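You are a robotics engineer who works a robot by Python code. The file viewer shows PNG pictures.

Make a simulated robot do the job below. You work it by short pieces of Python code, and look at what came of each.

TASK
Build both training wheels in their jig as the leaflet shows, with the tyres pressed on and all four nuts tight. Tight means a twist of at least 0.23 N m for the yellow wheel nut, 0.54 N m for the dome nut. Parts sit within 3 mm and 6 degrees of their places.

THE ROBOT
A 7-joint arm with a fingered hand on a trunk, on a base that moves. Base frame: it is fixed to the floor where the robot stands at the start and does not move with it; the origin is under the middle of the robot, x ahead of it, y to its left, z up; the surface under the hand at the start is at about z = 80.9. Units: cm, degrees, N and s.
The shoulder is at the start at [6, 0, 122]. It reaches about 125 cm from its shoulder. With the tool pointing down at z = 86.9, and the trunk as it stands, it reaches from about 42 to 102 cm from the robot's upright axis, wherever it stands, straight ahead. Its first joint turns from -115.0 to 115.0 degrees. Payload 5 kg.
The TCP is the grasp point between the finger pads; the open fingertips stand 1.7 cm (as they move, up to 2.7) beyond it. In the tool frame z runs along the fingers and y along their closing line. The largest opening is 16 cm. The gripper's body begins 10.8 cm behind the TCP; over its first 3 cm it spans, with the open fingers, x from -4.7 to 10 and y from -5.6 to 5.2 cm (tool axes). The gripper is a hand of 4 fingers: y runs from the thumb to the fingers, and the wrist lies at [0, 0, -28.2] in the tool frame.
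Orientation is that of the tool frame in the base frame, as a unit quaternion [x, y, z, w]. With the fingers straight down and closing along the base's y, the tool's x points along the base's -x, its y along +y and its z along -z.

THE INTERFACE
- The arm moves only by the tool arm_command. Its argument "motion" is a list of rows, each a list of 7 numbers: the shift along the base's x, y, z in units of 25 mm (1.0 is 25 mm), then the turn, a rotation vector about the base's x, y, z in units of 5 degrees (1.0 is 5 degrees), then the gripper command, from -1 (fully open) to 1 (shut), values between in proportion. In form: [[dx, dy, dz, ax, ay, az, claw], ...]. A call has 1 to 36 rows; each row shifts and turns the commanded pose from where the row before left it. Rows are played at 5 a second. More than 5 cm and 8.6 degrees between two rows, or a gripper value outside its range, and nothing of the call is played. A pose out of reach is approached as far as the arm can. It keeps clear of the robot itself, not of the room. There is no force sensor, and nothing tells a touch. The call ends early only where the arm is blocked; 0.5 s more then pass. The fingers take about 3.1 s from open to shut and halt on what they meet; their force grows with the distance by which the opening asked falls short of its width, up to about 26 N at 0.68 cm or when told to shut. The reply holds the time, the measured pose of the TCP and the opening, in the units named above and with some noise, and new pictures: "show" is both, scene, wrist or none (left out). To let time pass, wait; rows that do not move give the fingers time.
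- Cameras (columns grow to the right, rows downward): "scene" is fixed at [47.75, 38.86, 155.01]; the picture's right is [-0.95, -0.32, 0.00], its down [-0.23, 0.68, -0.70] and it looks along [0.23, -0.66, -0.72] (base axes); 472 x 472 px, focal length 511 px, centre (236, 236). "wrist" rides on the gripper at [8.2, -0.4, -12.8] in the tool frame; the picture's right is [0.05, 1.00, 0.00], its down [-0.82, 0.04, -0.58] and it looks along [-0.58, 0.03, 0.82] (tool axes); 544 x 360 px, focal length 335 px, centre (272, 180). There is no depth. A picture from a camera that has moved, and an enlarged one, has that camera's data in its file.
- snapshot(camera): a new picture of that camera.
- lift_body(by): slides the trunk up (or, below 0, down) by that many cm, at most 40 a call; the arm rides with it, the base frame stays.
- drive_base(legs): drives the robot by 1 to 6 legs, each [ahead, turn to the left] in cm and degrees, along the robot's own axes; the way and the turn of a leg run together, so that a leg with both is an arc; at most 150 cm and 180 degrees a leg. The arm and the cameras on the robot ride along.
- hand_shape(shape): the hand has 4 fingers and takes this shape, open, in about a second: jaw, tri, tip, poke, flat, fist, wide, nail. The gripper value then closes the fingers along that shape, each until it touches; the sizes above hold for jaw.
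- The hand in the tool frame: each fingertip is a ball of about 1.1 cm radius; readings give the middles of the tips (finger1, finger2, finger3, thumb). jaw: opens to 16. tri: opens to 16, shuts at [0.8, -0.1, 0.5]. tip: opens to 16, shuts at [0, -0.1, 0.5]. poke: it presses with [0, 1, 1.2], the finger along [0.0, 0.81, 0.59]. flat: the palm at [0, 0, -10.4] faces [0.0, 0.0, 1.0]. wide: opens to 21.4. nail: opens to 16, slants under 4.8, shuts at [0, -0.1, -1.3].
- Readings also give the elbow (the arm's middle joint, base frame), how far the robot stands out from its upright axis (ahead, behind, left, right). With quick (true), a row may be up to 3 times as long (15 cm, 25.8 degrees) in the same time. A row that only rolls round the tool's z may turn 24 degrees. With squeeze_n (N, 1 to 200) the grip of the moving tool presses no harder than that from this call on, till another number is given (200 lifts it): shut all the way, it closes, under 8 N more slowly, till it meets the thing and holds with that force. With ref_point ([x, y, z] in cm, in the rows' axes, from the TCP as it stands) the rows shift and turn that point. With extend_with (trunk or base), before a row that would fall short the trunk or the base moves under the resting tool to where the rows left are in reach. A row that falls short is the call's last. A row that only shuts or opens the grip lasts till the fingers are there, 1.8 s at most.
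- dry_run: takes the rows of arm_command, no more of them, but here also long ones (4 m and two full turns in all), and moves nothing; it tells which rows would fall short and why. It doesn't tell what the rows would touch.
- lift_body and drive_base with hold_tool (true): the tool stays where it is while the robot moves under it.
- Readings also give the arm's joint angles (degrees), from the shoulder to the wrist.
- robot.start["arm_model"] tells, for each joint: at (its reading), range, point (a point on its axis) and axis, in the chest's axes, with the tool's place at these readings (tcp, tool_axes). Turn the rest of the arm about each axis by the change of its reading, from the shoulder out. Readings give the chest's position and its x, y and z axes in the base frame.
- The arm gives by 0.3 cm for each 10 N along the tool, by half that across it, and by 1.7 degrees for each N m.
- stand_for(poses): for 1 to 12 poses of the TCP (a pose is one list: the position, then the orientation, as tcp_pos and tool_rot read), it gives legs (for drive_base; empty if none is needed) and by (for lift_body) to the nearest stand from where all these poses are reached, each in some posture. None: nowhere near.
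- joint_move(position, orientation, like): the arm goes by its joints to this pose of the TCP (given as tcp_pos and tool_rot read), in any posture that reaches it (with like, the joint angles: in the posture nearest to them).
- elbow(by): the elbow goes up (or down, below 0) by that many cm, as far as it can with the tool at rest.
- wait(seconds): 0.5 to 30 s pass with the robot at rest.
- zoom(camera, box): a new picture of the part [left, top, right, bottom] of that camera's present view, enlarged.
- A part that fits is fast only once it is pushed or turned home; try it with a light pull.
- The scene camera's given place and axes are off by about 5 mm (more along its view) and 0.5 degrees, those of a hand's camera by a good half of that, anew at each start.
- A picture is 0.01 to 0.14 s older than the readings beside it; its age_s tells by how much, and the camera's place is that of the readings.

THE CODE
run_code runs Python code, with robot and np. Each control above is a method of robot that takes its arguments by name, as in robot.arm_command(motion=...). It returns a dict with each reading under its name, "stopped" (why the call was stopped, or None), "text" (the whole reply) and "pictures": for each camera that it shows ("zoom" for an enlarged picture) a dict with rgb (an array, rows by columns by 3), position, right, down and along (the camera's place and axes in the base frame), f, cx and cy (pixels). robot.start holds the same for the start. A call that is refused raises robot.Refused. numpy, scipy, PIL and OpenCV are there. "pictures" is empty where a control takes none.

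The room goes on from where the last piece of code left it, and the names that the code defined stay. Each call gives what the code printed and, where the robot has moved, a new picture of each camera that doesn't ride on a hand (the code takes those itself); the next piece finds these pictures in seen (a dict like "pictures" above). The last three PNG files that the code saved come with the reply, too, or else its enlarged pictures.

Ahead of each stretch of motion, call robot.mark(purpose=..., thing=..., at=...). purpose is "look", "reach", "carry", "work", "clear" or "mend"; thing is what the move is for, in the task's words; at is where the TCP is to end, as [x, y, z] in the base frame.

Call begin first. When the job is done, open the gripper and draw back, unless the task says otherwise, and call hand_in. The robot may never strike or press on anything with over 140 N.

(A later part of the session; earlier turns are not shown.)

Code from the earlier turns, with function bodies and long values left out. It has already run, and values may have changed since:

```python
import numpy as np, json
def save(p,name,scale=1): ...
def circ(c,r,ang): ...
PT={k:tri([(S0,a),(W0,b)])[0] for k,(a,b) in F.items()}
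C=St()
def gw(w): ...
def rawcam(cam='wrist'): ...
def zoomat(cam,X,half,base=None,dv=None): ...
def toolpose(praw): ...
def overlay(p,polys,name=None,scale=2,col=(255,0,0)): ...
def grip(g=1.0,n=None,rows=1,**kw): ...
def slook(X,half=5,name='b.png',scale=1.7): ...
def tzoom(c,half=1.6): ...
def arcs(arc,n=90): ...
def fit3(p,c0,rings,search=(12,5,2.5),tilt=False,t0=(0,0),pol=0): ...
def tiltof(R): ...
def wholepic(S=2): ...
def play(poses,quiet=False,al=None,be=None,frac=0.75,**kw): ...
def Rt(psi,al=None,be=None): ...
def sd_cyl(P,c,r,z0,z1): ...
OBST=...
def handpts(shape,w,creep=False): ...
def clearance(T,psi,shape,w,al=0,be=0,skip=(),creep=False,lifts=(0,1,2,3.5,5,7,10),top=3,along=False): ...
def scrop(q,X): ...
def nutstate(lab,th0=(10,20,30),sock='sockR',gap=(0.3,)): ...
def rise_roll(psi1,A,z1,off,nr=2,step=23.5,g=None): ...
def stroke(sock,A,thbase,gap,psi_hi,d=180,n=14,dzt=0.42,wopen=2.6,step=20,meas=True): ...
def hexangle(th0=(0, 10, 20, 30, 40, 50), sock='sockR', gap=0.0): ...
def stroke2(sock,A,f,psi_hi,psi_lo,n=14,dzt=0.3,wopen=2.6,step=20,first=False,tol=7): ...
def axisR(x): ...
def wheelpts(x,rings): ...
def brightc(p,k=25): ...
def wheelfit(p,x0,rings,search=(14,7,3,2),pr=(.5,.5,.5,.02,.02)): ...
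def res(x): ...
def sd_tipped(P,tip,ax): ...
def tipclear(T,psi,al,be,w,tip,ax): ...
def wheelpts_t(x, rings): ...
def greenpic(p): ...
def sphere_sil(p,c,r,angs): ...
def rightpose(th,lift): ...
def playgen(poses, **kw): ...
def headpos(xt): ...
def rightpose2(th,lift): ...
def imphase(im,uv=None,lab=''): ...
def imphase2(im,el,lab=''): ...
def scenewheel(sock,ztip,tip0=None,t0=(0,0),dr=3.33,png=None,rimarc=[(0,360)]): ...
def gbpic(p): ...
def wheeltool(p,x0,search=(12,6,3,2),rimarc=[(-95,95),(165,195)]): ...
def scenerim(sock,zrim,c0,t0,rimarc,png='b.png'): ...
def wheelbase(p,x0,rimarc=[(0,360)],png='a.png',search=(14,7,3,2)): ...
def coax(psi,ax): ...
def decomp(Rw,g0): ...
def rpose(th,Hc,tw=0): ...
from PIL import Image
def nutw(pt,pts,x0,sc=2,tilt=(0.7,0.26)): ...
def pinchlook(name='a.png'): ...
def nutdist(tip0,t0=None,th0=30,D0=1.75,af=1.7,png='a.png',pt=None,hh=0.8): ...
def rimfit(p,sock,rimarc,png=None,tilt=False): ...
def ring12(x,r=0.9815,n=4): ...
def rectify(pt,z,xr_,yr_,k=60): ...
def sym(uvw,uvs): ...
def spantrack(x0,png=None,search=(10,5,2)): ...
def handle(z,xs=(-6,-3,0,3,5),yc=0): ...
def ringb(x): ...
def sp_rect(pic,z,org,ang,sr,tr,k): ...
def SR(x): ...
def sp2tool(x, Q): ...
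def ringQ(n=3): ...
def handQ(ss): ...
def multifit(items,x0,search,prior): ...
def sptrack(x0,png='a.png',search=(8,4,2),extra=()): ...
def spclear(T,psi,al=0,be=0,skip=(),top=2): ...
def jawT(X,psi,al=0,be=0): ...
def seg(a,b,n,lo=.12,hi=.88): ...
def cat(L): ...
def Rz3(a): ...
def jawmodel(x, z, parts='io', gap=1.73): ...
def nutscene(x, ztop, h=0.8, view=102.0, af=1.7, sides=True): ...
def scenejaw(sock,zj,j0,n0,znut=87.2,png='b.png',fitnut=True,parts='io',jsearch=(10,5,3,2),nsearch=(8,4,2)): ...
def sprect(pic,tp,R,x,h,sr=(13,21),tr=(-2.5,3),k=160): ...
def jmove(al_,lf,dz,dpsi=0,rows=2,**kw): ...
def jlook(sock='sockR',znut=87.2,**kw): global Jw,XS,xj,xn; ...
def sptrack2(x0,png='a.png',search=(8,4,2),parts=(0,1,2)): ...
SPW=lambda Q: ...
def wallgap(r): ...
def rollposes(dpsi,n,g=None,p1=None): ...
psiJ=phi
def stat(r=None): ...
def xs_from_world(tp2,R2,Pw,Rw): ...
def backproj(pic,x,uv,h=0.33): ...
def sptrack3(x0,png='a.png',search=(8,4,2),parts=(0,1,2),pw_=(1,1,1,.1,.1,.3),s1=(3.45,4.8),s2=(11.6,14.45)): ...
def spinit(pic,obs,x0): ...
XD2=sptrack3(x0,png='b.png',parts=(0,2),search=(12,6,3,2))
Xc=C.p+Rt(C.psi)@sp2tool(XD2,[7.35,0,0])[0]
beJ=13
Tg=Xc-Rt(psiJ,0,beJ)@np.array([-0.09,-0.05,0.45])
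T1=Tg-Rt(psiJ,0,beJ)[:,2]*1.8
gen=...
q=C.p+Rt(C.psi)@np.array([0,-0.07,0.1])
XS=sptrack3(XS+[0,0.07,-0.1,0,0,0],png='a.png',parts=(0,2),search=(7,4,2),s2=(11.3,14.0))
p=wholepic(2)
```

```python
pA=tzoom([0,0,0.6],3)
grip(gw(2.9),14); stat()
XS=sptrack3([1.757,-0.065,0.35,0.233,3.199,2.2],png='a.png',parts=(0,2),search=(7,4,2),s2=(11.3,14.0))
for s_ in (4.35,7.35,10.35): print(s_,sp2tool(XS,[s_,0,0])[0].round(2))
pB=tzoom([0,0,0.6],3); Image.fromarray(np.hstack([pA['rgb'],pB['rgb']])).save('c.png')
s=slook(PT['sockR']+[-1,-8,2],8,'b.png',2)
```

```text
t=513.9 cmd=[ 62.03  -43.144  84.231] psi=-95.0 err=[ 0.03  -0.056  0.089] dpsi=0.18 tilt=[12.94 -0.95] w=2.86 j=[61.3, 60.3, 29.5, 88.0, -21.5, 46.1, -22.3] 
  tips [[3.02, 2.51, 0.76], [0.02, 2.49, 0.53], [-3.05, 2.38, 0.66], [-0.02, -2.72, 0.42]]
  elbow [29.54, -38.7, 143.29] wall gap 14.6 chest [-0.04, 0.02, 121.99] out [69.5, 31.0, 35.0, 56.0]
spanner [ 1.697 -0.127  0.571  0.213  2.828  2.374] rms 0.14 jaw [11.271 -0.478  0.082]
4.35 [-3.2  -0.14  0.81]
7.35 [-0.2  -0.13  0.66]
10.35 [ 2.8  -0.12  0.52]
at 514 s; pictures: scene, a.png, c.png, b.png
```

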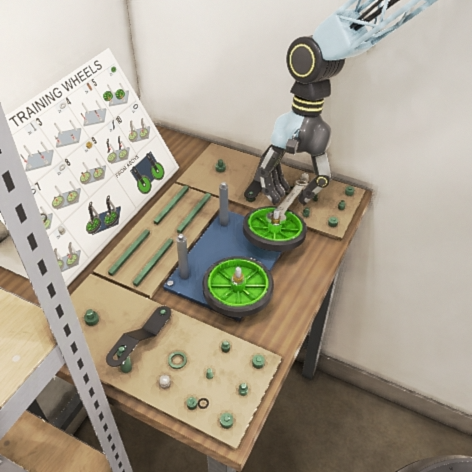

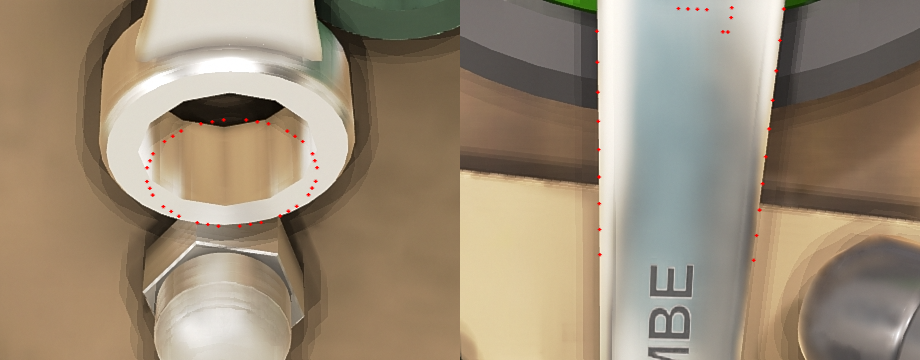

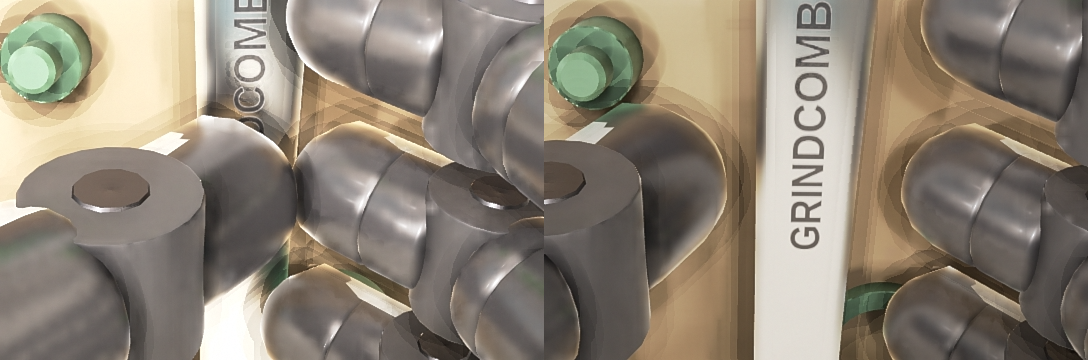

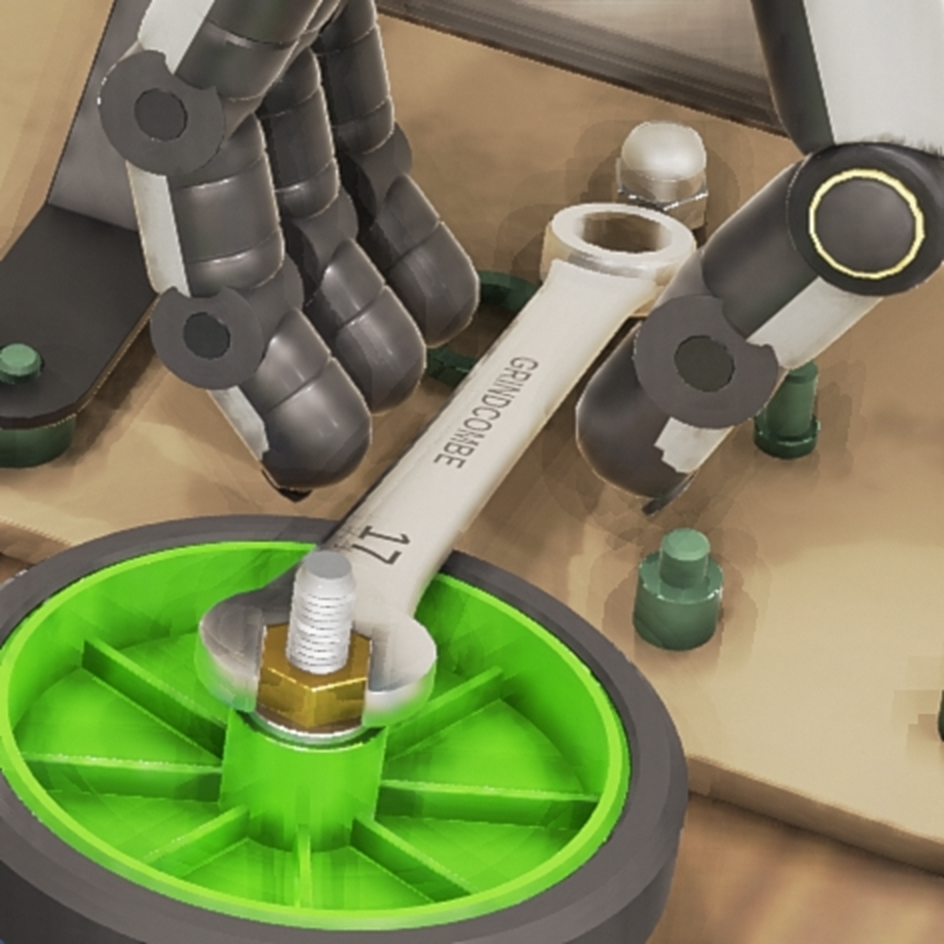

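```python
XS=sptrack3([2.12,-0.1,0.4,0.2,3.0,2.2],png='a.png',parts=(0,2),search=(8,4,2),s2=(11.3,13.6))
for s_ in (5.2,8.2,11.2,18.8): print(s_,sp2tool(XS,[s_,0,0])[0].round(2))
sw=zoomat('scene',PT['sockR']+[0,-0.5,3],7)
x,ax=wheelbase(sw,np.r_[62.46,-32.0,89.26,8.3,-1.5],png='b.png',search=(8,4,2))
base=rawcam(); tp,R=toolpose(base); print(tp-C.p)
pk=tzoom(R.T@(PT['pgR1']-tp),2); c0=R.T@(PT['pgR1']-tp); t0=tiltof(R)
f=fit3(pk,c0,[(0.36,0,[(0,360)])],search=(16,6,3),t0=t0); print('peg top',f['c'],c0); overlay(pk,[circ(f['c'],.36,arcs([(0,360)]))],'c.png',1.5)
```

```text
spanner [ 2.195 -0.143  0.431  0.499  3.089  2.704] rms 0.03 jaw [11.767 -0.447 -0.104]
5.2 [-1.85 -0.18  0.65]
8.2 [ 1.15 -0.15  0.49]
11.2 [ 4.14 -0.13  0.33]
18.8 [11.73 -0.06 -0.08]
tip [ 62.646 -32.211  88.956] axis [-0.015 -0.136  0.991] tilt 7.9 dir -96.0 head rel. floor [ -2.2   -15.87   -0.001] rms 0.38
[-0.009 -0.006  0.192]
peg top [ 2.12  -3.532 -0.252] [ 1.172 -3.944  1.875]
at 514 s; pictures: a.png, b.png, c.png
```

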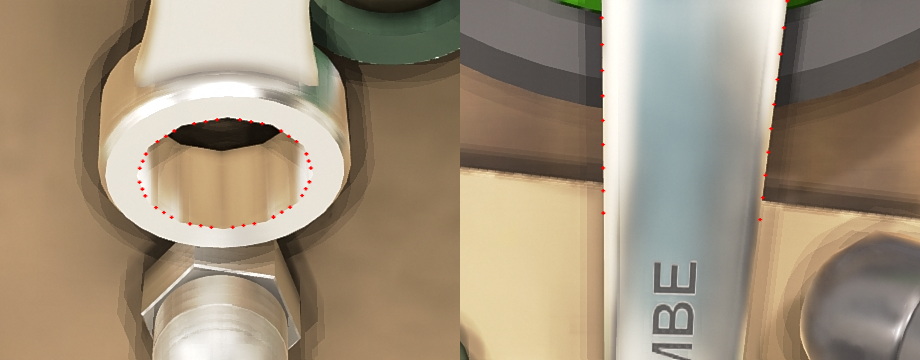

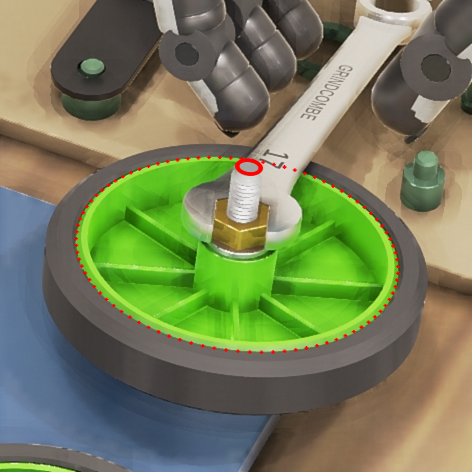

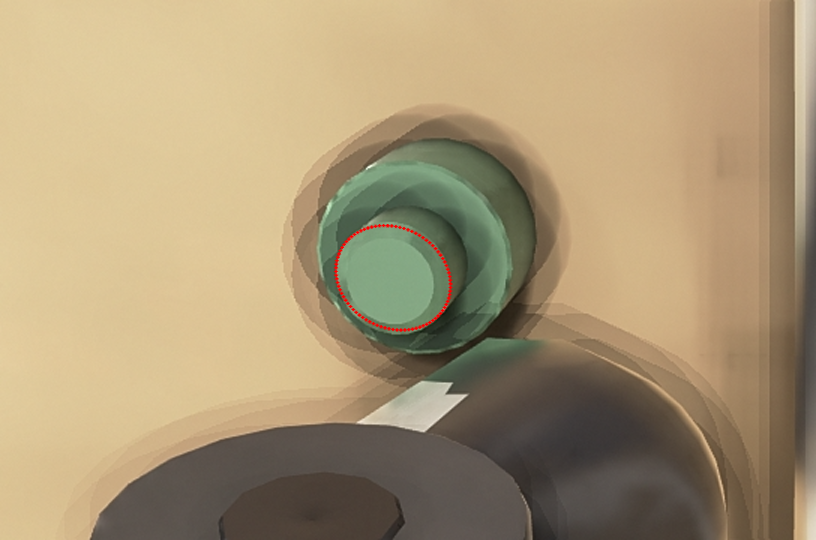

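```python
Wc_=x[:3]-4.4*ax
def sd_tyre(P,c,a):
    d=P-c; h=d@a; r_=np.linalg.norm(d-np.outer(h,a),axis=1); q=np.stack([r_-6.0,np.abs(h)-0.95],1); return np.linalg.norm(np.maximum(q,0),axis=1)+np.minimum(q.max(1),0)-0.3
for s_ in (7.7,8.0,8.3):
  for up in (0.4,0.6):
    dt=sp2tool(XS,[s_,0,0])[0]-np.array([-0.09,-0.05,0.52-up])
    for w_ in (2.3,1.25):
        H,nm=handpts('jaw',w_); P_=(H[:,:3]+dt+[-.09,0,0])@R.T+tp
        d1=sd_tyre(P_,Wc_,ax)-H[:,3]; d2=np.minimum(sd_cyl(P_,PT['pgR1'],.42,80,82.9),sd_cyl(P_,PT['pgR1'],.8,80,82.2))-H[:,3]; d3=OBST['ringR'](P_)-H[:,3]
        print(s_,up,w_,dt.round(2),'tyre',d1.min().round(2),'peg',d2.min().round(2),'ring',d3.min().round(2))
```

```text
7.7 0.4 2.3 [ 0.74 -0.11  0.39] tyre 0.71 peg 0.23 ring 0.68
7.7 0.4 1.25 [ 0.74 -0.11  0.39] tyre 0.58 peg 0.6 ring 0.67
7.7 0.6 2.3 [ 0.74 -0.11  0.59] tyre 0.7 peg 0.1 ring 0.54
7.7 0.6 1.25 [ 0.74 -0.11  0.59] tyre 0.56 peg 0.46 ring 0.52
8.0 0.4 2.3 [ 1.04 -0.1   0.38] tyre 0.43 peg 0.2 ring 0.9
8.0 0.4 1.25 [ 1.04 -0.1   0.38] tyre 0.29 peg 0.58 ring 0.89
8.0 0.6 2.3 [ 1.04 -0.1   0.58] tyre 0.42 peg 0.06 ring 0.78
8.0 0.6 1.25 [ 1.04 -0.1   0.58] tyre 0.27 peg 0.43 ring 0.76
8.3 0.4 2.3 [ 1.34 -0.1   0.36] tyre 0.15 peg 0.21 ring 1.14
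8.3 0.4 1.25 [ 1.34 -0.1   0.36] tyre 0.0 peg 0.6 ring 1.13
8.3 0.6 2.3 [ 1.34 -0.1   0.56] tyre 0.13 peg 0.07 ring 1.03
8.3 0.6 1.25 [ 1.34 -0.1   0.56] tyre -0.02 peg 0.45 ring 1.01
at 514 s; pictures: none, as the robot has not moved
```

```python
dt=sp2tool(XS,[7.9,0,0])[0]-np.array([-0.09,-0.05,0.02])
q=C.p+Rt(C.psi)@dt; q0=C.p+Rt(C.psi)@(dt*[.5,1,0])
play([(q0,C.psi,gw(2.35)),(q,C.psi,gw(2.35))],squeeze_n=200); stat(); print(C.last['fingertips'])
XS=sptrack3(XS-np.r_[dt,0,0,0],png='a.png',parts=(0,2),search=(10,5,2),s2=(11.9,14.45))
for s_ in (4.9,7.9,10.9): print(s_,sp2tool(XS,[s_,0,0])[0].round(2))
```

```text
t=514.8 cmd=[ 62.015 -42.117  83.971] psi=-95.0 err=[-0.065 -0.013  0.089] dpsi=0.10 tilt=[12.77 -0.95] w=2.3 j=[60.7, 60.0, 29.3, 89.3, -21.5, 45.0, -21.6] 
  elbow [29.96, -38.26, 143.92] wall gap 15.1 chest [-0.06, 0.03, 121.99] out [69.3, 31.0, 35.0, 54.9]
[[3.0, 2.14, 0.58], [0.01, 2.01, 0.53], [-3.04, 2.07, 0.6], [0.06, -2.3, 0.26]]
spanner [ 1.212 -0.059 -0.168  0.42   3.15   2.12 ] rms 0.21 jaw [10.784 -0.376 -0.709]
4.9 [-3.13 -0.09  0.07]
7.9 [-0.14 -0.07 -0.09]
10.9 [ 2.86 -0.05 -0.26]
at 515 s; pictures: scene, a.png
```

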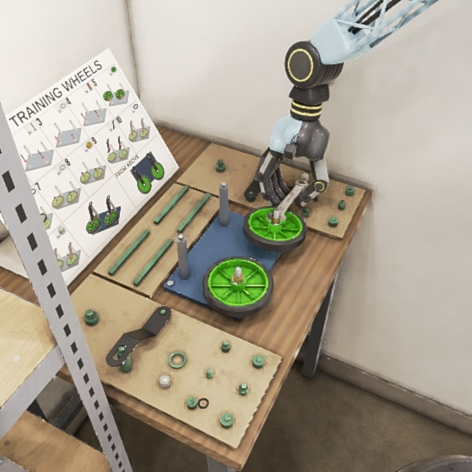

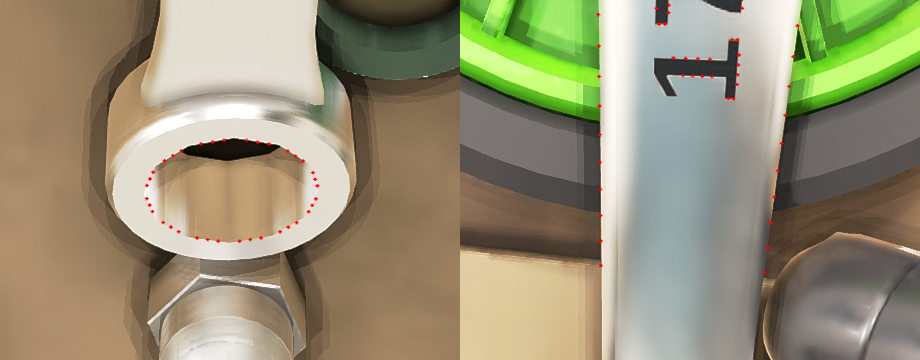

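```python
grip(gw(1.25),200)
XS=sptrack3(XS,png='a.png',parts=(0,2),search=(10,5,2),s2=(11.9,14.45))
for s_ in (4.9,7.9,10.9): print(s_,sp2tool(XS,[s_,0,0])[0].round(2))
pB=tzoom([0,0,0.3],3); save(pB,'c.png',1.6)
s=slook(PT['sockR']+[-1,-8,2],8,'b.png',2)
```

```text
t=516.3 cmd=[ 62.015 -42.117  83.971] psi=-95.0 err=[ 0.135 -0.313  0.909] dpsi=0.18 tilt=[12.43 -1.41] w=1.36 j=[60.9, 59.5, 29.5, 89.1, -21.4, 45.4, -21.7] 
  tips [[3.0, 1.42, 0.52], [-0.04, 1.42, 0.46], [-3.01, 1.41, 0.38], [0.0, -0.95, -0.14]]
spanner [ 1.145 -0.076  0.229  1.02   0.333  9.052] rms 0.41 jaw [10.735 -0.288  0.112]
4.9 [-3.2  -0.15  0.25]
7.9 [-0.2  -0.1   0.24]
10.9 [ 2.8  -0.05  0.22]
at 517 s; pictures: scene, a.png, c.png, b.png
```

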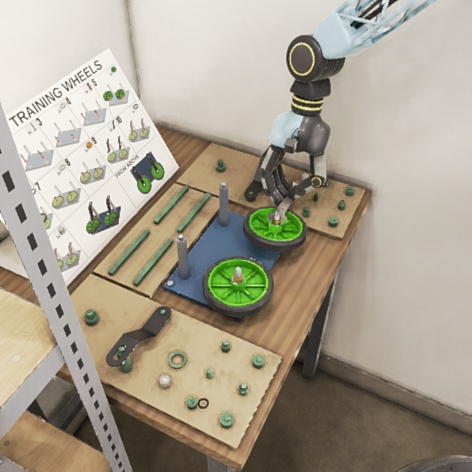

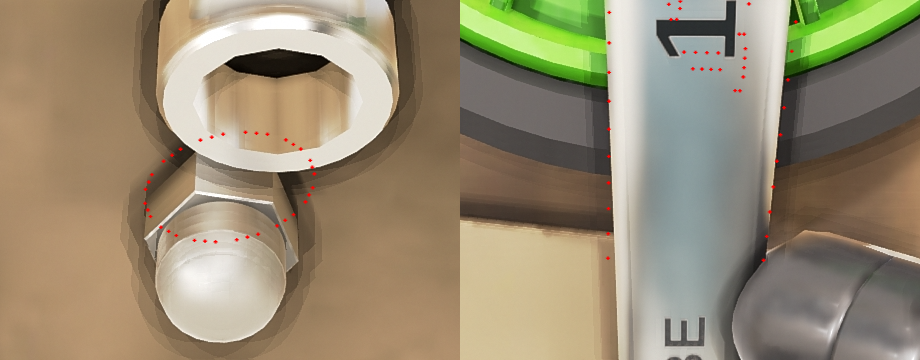

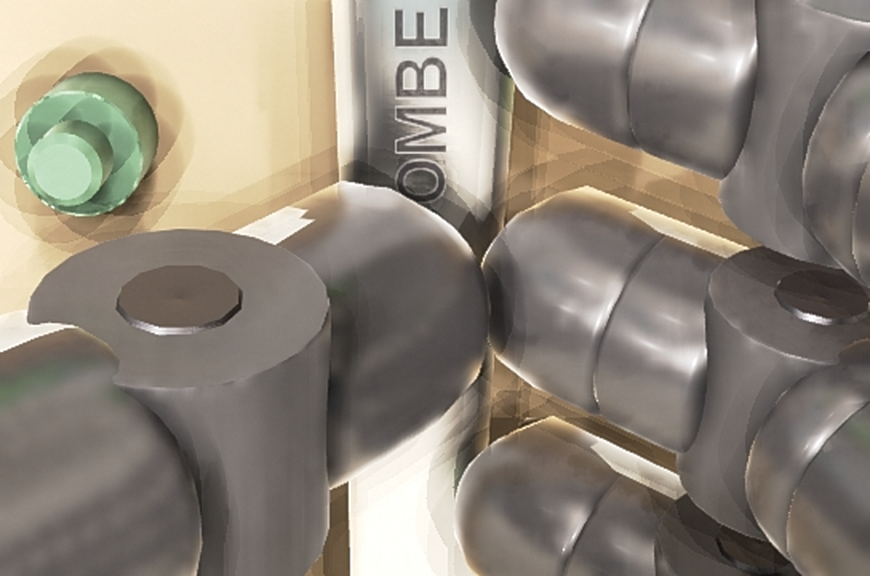

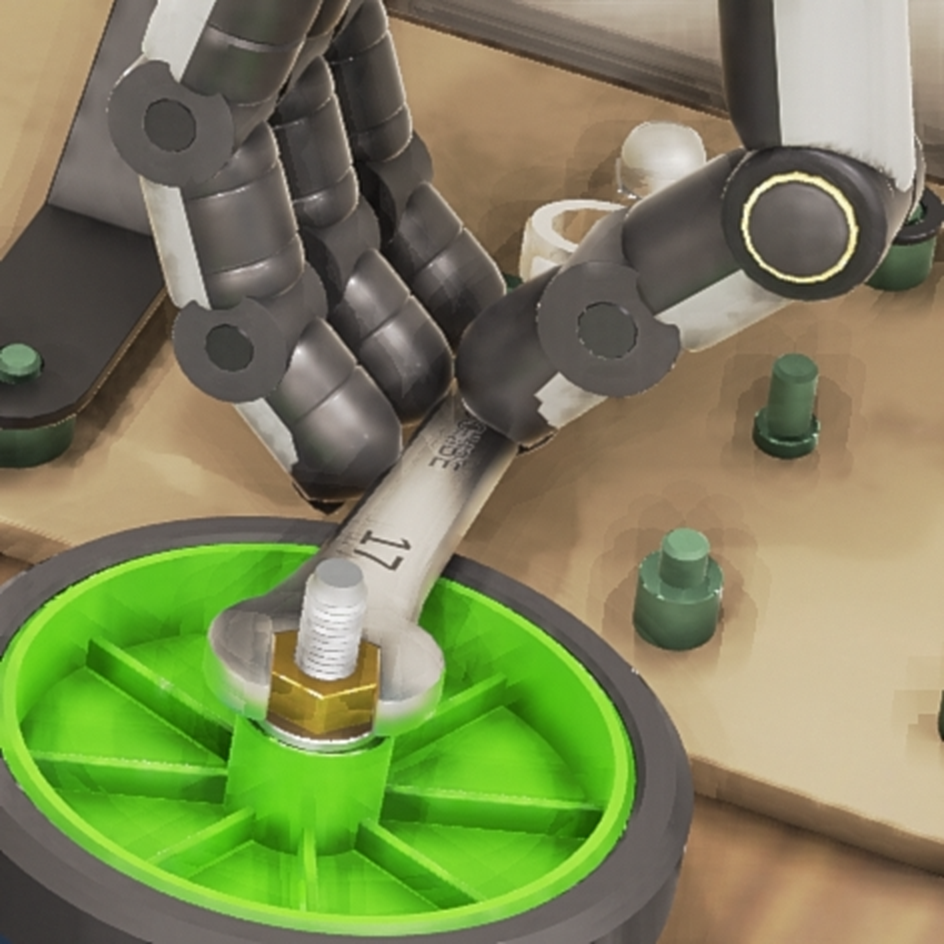

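```python
grip(gw(3.4),200); stat()
p=wholepic(2); save(p,'a.png',1)
s=slook(PT['sockR']+[-1,-8,2],8,'b.png',2)
```

```text
t=521.7 cmd=[ 62.015 -42.117  83.971] psi=-95.0 err=[ 0.085 -0.083  0.089] dpsi=0.26 tilt=[12.93 -0.94] w=3.22 j=[60.7, 60.0, 29.3, 89.2, -21.5, 45.0, -21.6] 
  tips [[3.03, 2.71, 0.74], [0.0, 2.68, 0.66], [-3.05, 2.8, 0.71], [0.04, -2.79, 0.35]]
  elbow [30.05, -38.39, 143.73] wall gap 15.0 chest [0.05, -0.02, 122.12] out [69.7, 31.0, 35.0, 54.9]
at 522 s; pictures: scene, a.png, b.png
```

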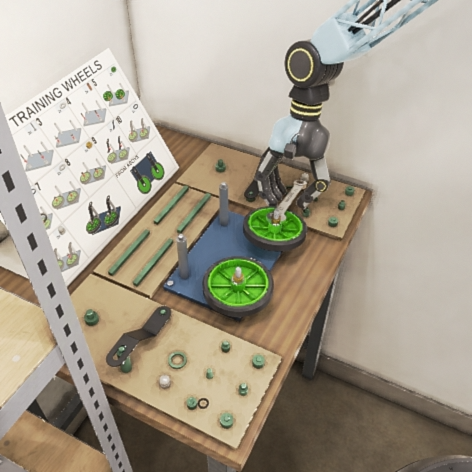

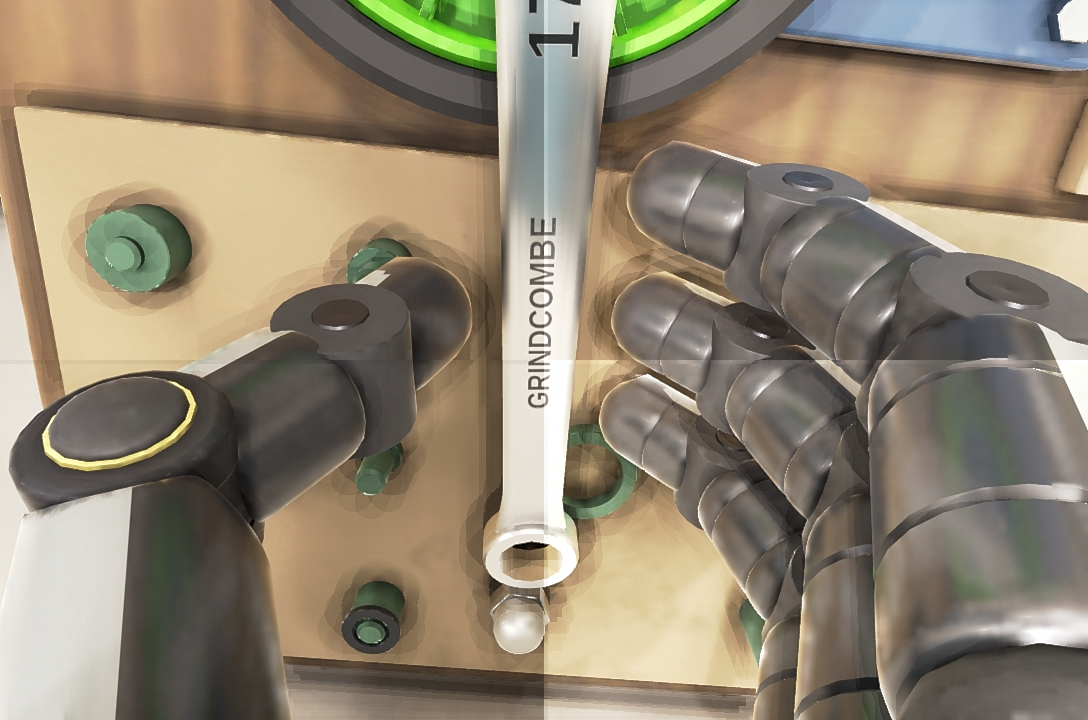

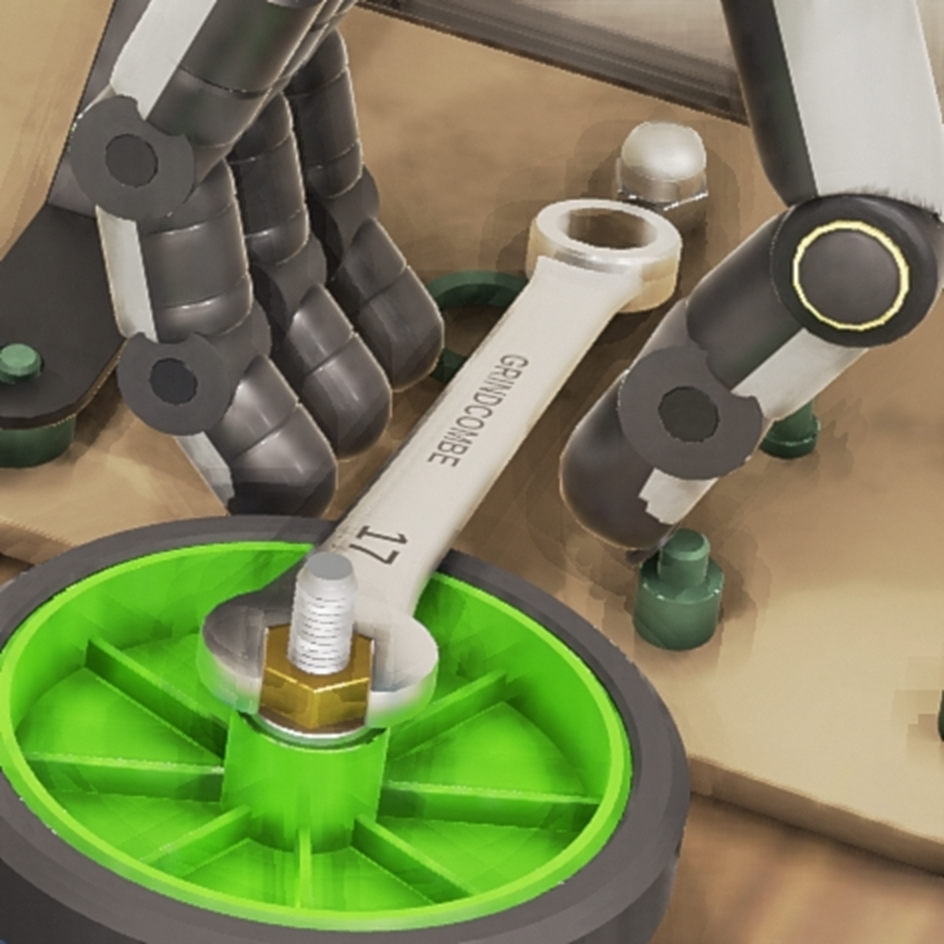

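```python
x0=spinit(p,[((0,0,.55),(532,563)),((0,1.42,.5),(484,558)),((0,-1.42,.5),(579,560)),((13.79,-.38,.33),(578,58)),((10.85,.27,.33),(531,217)),((10.85,-.25,.33),(555,218))],[1.3,0,0,0,3,0])
XS=sptrack3(x0,png='a.png',parts=(0,2),search=(8,4,2),s2=(11.9,14.45))
for s_ in (4.9,7.9,10.9): print(s_,sp2tool(XS,[s_,0,0])[0].round(2))
base=rawcam(); tp,R=toolpose(base); print(tp-C.p)
for s_ in (0,4.9,7.9,10.9,18.5): print(s_,(tp+R@sp2tool(XS,[s_,0,0])[0]).round(2))
sw=zoomat('scene',PT['sockR']+[0,-0.5,3],7)
x,ax=wheelbase(sw,np.r_[62.6,-32.2,89.0,8.0,-1.0],png='b.png',search=(8,4,2))
# nail plate of the thumb / fingers in the jaw shape, from the scene picture
s=slook(tp+R@np.array([0,-1,1]),3,'c.png',2)
```

```text
[ 1.24  0.01 -0.08 -0.73  3.03  0.07] 3.5
spanner [ 1.228  0.02  -0.11  -0.583  3.091  1.964] rms 0.22 jaw [10.794 -0.465 -0.64 ]
4.9 [-3.12  0.06  0.12]
7.9 [-0.12  0.03 -0.04]
10.9 [ 2.88  0.   -0.2 ]
[0.102 0.182 0.087]
0 [ 61.6  -49.64  81.89]
4.9 [ 61.93 -44.94  83.24]
7.9 [ 62.14 -42.06  84.07]
10.9 [ 62.35 -39.19  84.89]
18.5 [ 62.87 -31.9   86.99]
tip [ 62.576 -32.115  89.053] axis [-0.017 -0.139  0.99 ] tilt 8.1 dir -97.0 head rel. floor [ -2.257 -15.754   0.099] rms 0.32
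at 522 s; pictures: a.png, b.png, c.png
```

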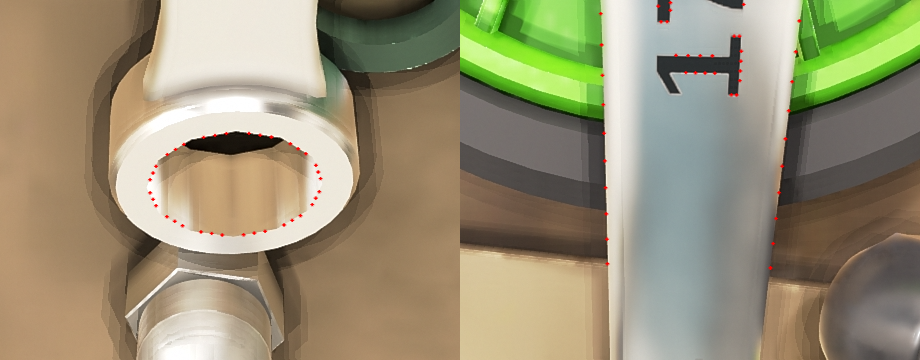

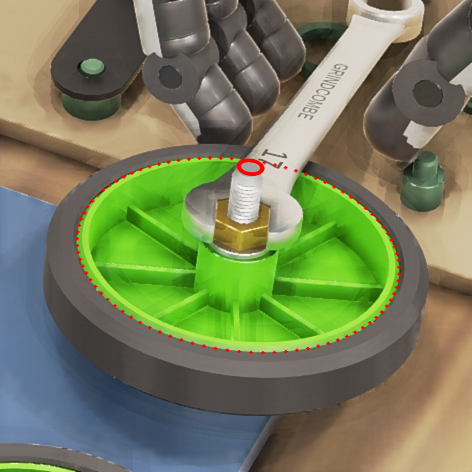

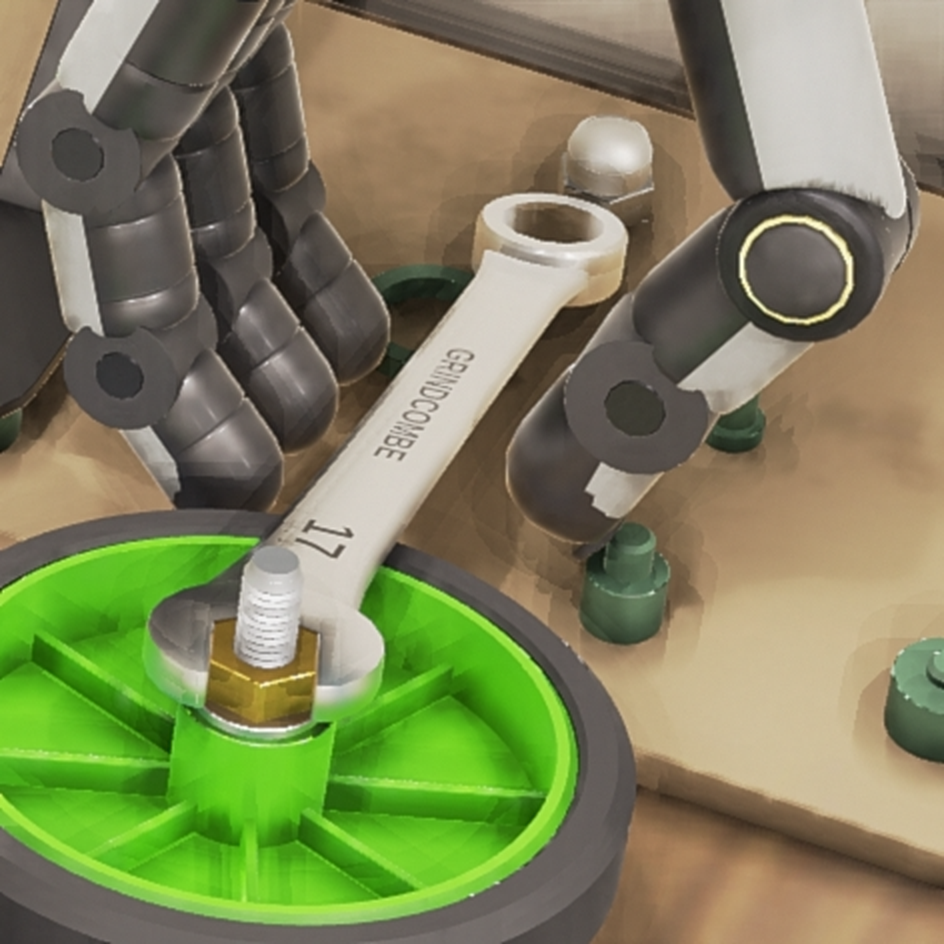

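```python
Np=C.p+Rt(C.psi)@sp2tool(XS,[18.5,0.3,0])[0]     # nut, commanded frame
def about(P0,dpsi,p=None,psi=None):
    p=C.p if p is None else p; return P0+Rz3(dpsi)@(p-P0)
yv=Rt(C.psi)[:,1]
q1=about(Np,1.0)+yv*0.35; q2=about(Np,3.0)+yv*0.38; q3=about(Np,4.2)+yv*0.38; q4=about(Np,4.2)+yv*0.12
p0=C.psi
play([(C.p.copy(),p0,gw(2.3)),(q1,p0+1,gw(2.3)),(q2,p0+3,gw(2.3)),(q3,p0+4.2,gw(2.3)),(q3,p0+4.2,gw(2.3)),(q4,p0+4.2,gw(2.3))],squeeze_n=4); stat(); print(C.last['fingertips'])
XS=sptrack3(XS+[0,-0.15,0,0,0,0],png='a.png',parts=(0,2),search=(16,8,4,2),s2=(11.9,14.45))
for s_ in (4.9,7.9,10.9): print(s_,sp2tool(XS,[s_,0,0])[0].round(2))
base=rawcam(); tp,R=toolpose(base)
for s_ in (0,4.9,7.9,10.9,18.5): print(s_,(tp+R@sp2tool(XS,[s_,0,0])[0]).round(2))
s=slook(PT['sockR']+[-1,-8,2],8,'b.png',2)
```

```text
t=524.1 cmd=[ 62.872 -42.137  83.971] psi=-90.8 err=[-0.022 -0.173 -0.031] dpsi=-0.11 tilt=[12.96 -0.18] w=2.34 j=[60.1, 61.0, 29.8, 87.3, -22.4, 46.9, -24.5] 
  elbow [30.62, -38.46, 143.34] wall gap 15.0 chest [0.03, -0.02, 122.12] out [70.0, 31.0, 35.0, 54.9]
[[3.02, 2.17, 0.66], [0.03, 2.11, 0.68], [-3.0, 2.2, 0.62], [-0.01, -2.42, 0.39]]
spanner [ 1.275 -0.158 -0.319  0.181  2.812  2.843] rms 0.21 jaw [10.848 -0.515 -0.808]
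4.9 [-3.07 -0.17 -0.11]
7.9 [-0.07 -0.16 -0.25]
10.9 [ 2.92 -0.15 -0.4 ]
0 [ 62.61 -49.79  82.14]
4.9 [ 62.7  -45.08  83.48]
7.9 [ 62.76 -42.2   84.31]
10.9 [ 62.82 -39.31  85.13]
18.5 [ 62.97 -32.01  87.22]
at 524 s; pictures: scene, a.png, b.png
```

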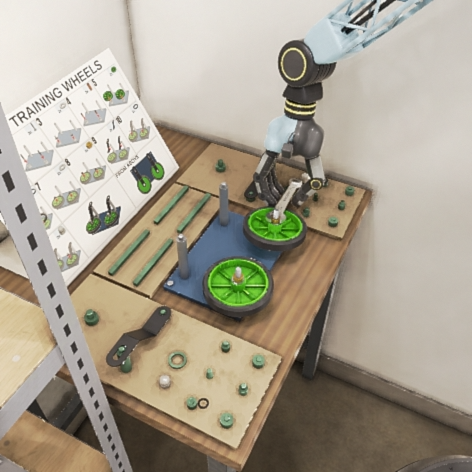

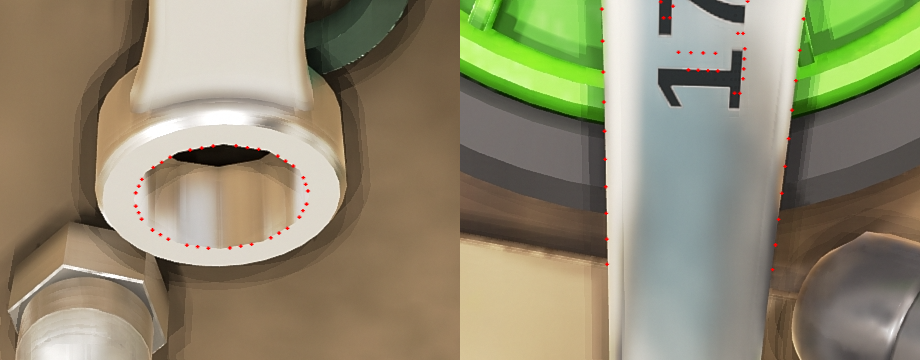

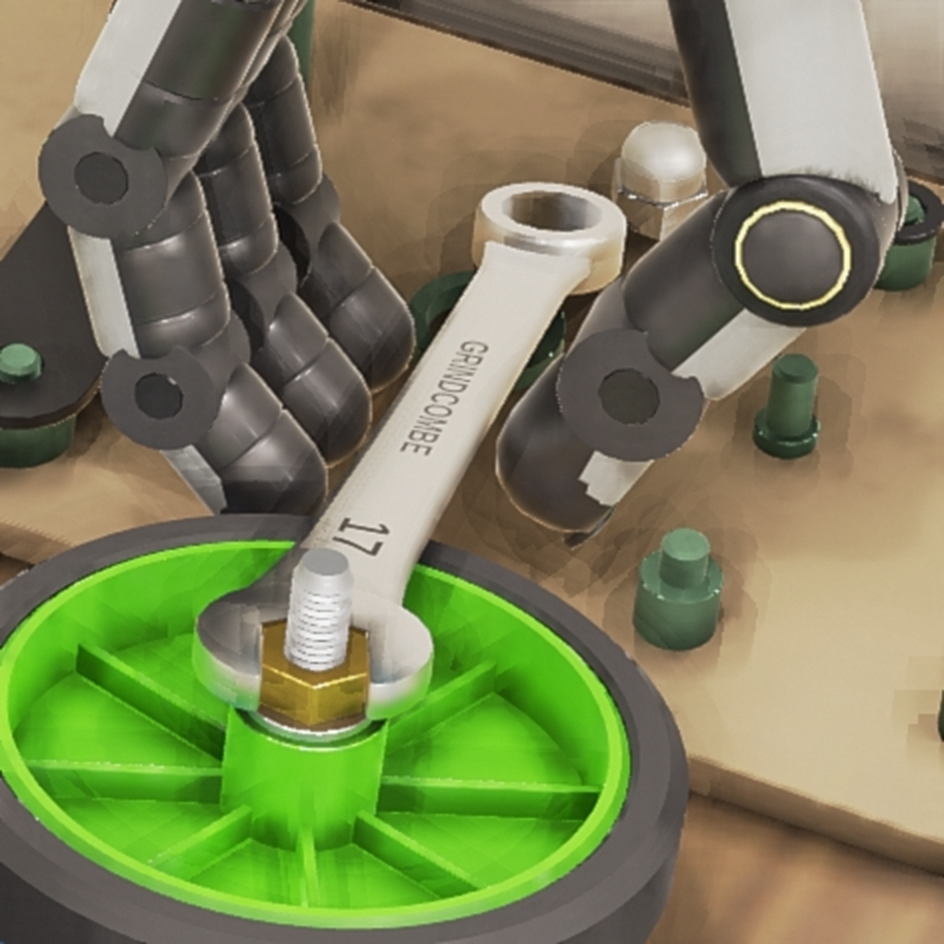

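```python
XS=sptrack3(XS+[-0.2,0,0.2,0,0,0],png='a.png',parts=(0,2),search=(6,3,2),s2=(11.9,14.45))
Pw=tp+R@XS[:3]; Rw=R@SR(XS); print((tp+R@sp2tool(XS,[7.9,0,0])[0]).round(2),tp-C.p)
q=C.p+np.array([0,0,83.33-tp[2]])+Rt(C.psi)[:,1]*(-0.03)
playgen([((C.p+q)/2,C.psi,0,10.5,C.g),(q,C.psi,0,8,C.g),(q,C.psi,0,8,C.g)]); stat(); print(C.last['fingertips'])
base=rawcam(); tp,R=toolpose(base); x0=xs_from_world(tp,R,Pw,Rw); print(x0.round(2),tp-C.p)
XS=sptrack3(x0,png='c.png',parts=(0,2),search=(8,4,2),s2=(11.9,14.45))
for s_ in (4.9,7.9,10.9): print(s_,sp2tool(XS,[s_,0,0])[0].round(2))
s=slook(PT['sockR']+[-1,-8,2],8,'b.png',2)
```

```text
spanner [ 1.116 -0.156 -0.21   0.107  2.924  2.079] rms 0.26 jaw [10.688 -0.526 -0.713]
[ 62.76 -42.33  84.16] [0.052 0.066 0.106]
t=525.0 cmd=[ 62.842 -42.137  83.224] psi=-90.8 err=[ 0.008 -0.083  0.166] dpsi=-0.10 tilt=[ 8.32 -0.31] w=2.34 j=[57.4, 59.1, 26.7, 90.2, -25.0, 42.0, -20.9] 
  elbow [31.92, -36.8, 144.15] wall gap 16.8 chest [0.04, -0.04, 122.12] out [70.0, 31.0, 35.0, 52.4]
[[3.02, 2.17, 0.66], [0.03, 2.11, 0.68], [-3.0, 2.2, 0.62], [-0.01, -2.42, 0.39]]
[ 1.25 -0.07 -1.03  0.16  7.82  2.32] [-0.001  0.012  0.117]
spanner [ 1.227 -0.061 -0.924  0.126  7.672  2.166] rms 0.26 jaw [10.724 -0.428 -2.218]
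4.9 [-3.08 -0.07 -0.34]
7.9 [-0.11 -0.06 -0.74]
10.9 [ 2.86 -0.06 -1.14]
at 525 s; pictures: scene, a.png, c.png, b.png
```

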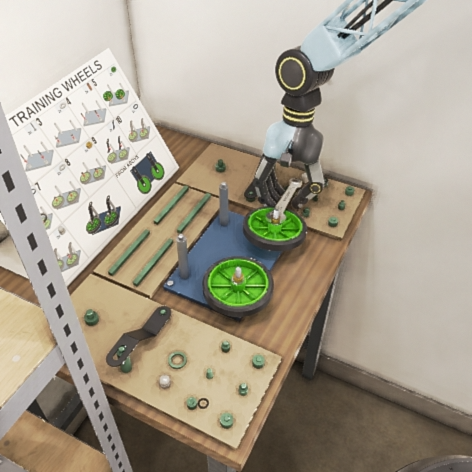

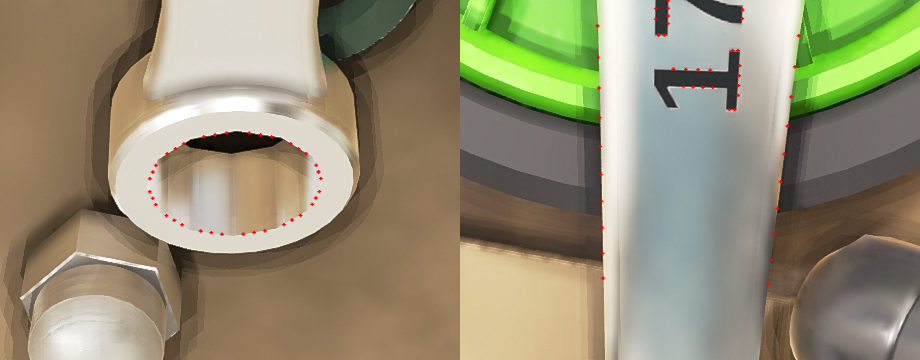

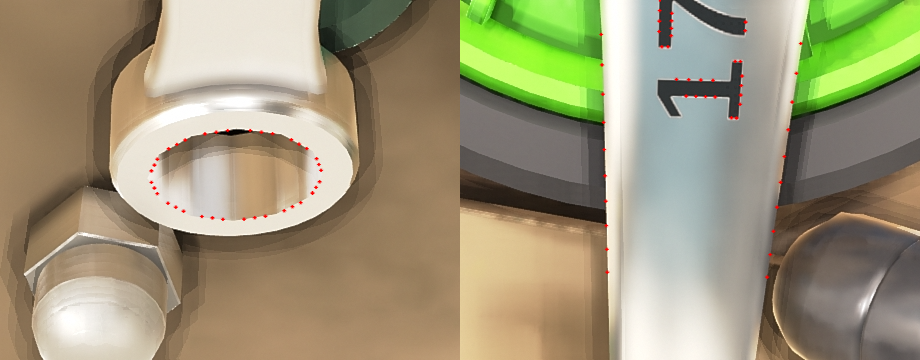

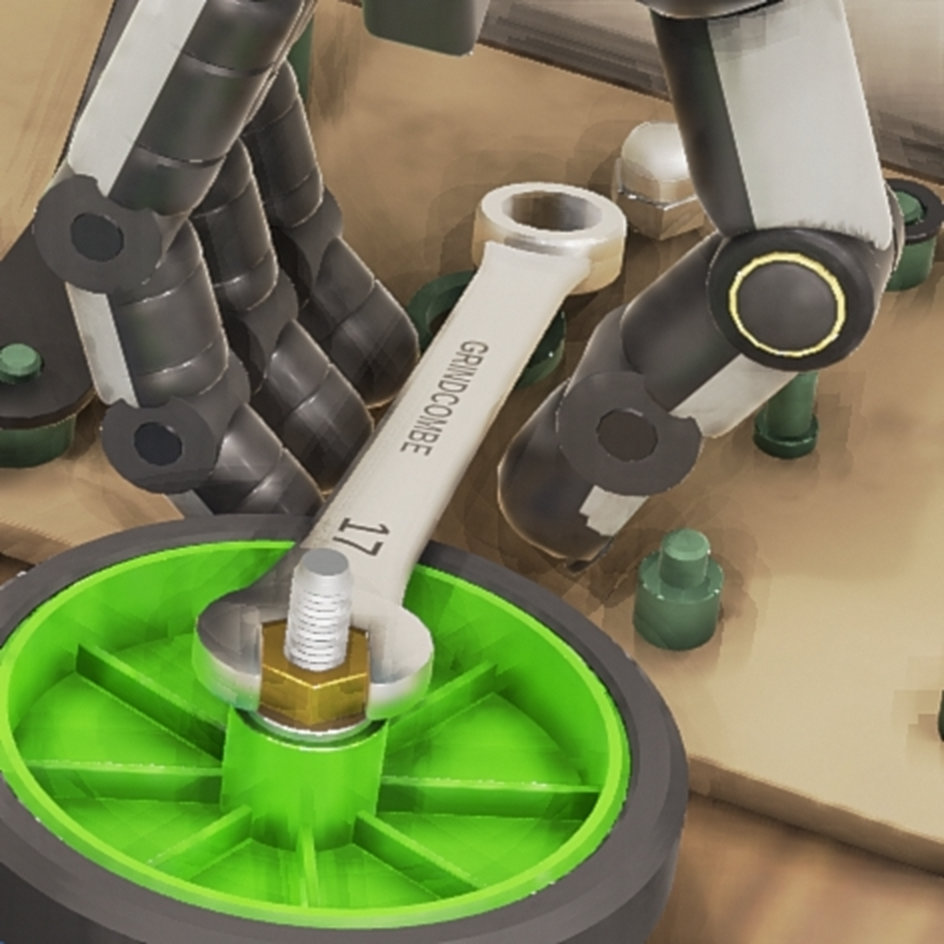

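```python
grip(gw(0.5),3); stat()
p=wholepic(2); save(p,'a.png',1)
s=slook(PT['sockR']+[-1,-8,2],8,'b.png',2)
```

```text
t=526.3 cmd=[ 62.842 -42.137  83.224] psi=-90.8 err=[ 0.008 -0.043  0.156] dpsi=-0.10 tilt=[ 8.16 -0.14] w=0.7 j=[57.4, 59.1, 26.7, 90.2, -25.0, 42.0, -20.9] 
  tips [[3.05, 1.32, 0.63], [-0.01, 1.18, 0.55], [-2.98, 1.42, 0.72], [-0.01, -1.55, 0.4]]
  elbow [31.92, -36.8, 144.15] wall gap 16.8 chest [0.05, -0.02, 122.12] out [69.3, 31.0, 35.0, 52.4]
at 526 s; pictures: scene, a.png, b.png
```

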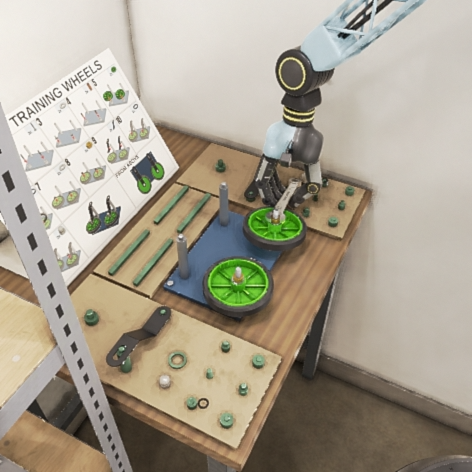

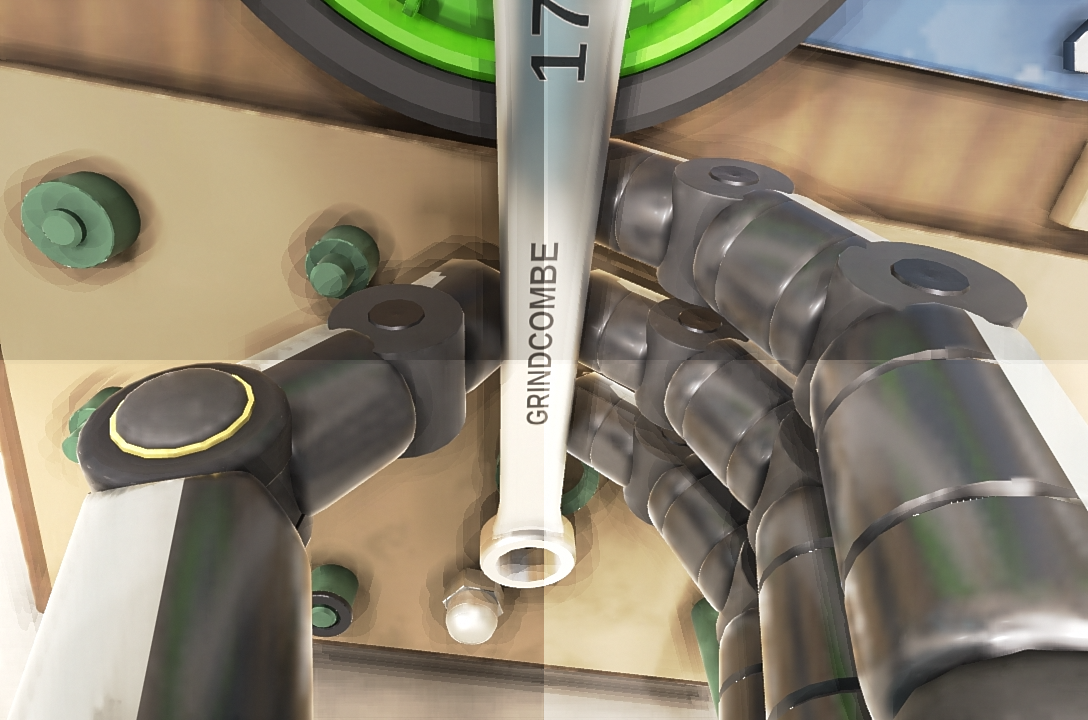

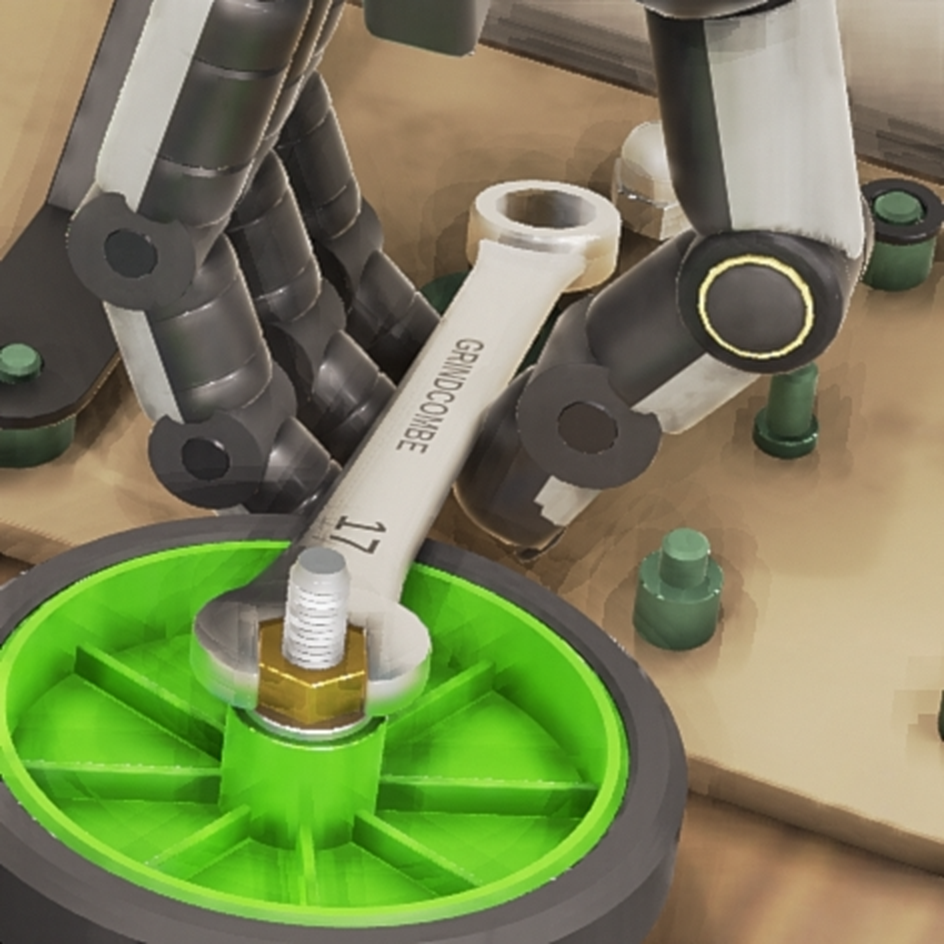

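```python
q=C.p+np.array([-0.06,-0.07,2.65])
gen=[(C.p+(q-C.p)*t,C.psi,0,8*(1-min(1,t*1.3)),C.g) for t in (0.1,0.25,0.45,0.65,0.82,0.94,1.0)]
playgen(gen); stat(); print(C.last['fingertips'])
p=wholepic(2); save(p,'a.png',1)
s=slook(PT['sockR']+[-1,-6,3],8,'b.png',2)
```

```text
t=528.2 cmd=[ 62.782 -42.207  85.874] psi=-90.8 err=[ 0.008 -0.103  0.036] dpsi=0.06 tilt=[0.   0.16] w=0.53 j=[51.7, 53.4, 21.2, 95.0, -28.8, 37.1, -14.1] 
  elbow [33.79, -32.45, 148.7] wall gap 21.4 chest [0.06, -0.03, 122.12] out [69.3, 31.0, 35.0, 48.0]
[[3.03, 1.14, 0.55], [-0.01, 1.18, 0.55], [-3.07, 1.33, 0.67], [-0.07, -1.55, 0.36]]
at 528 s; pictures: scene, a.png, b.png
```

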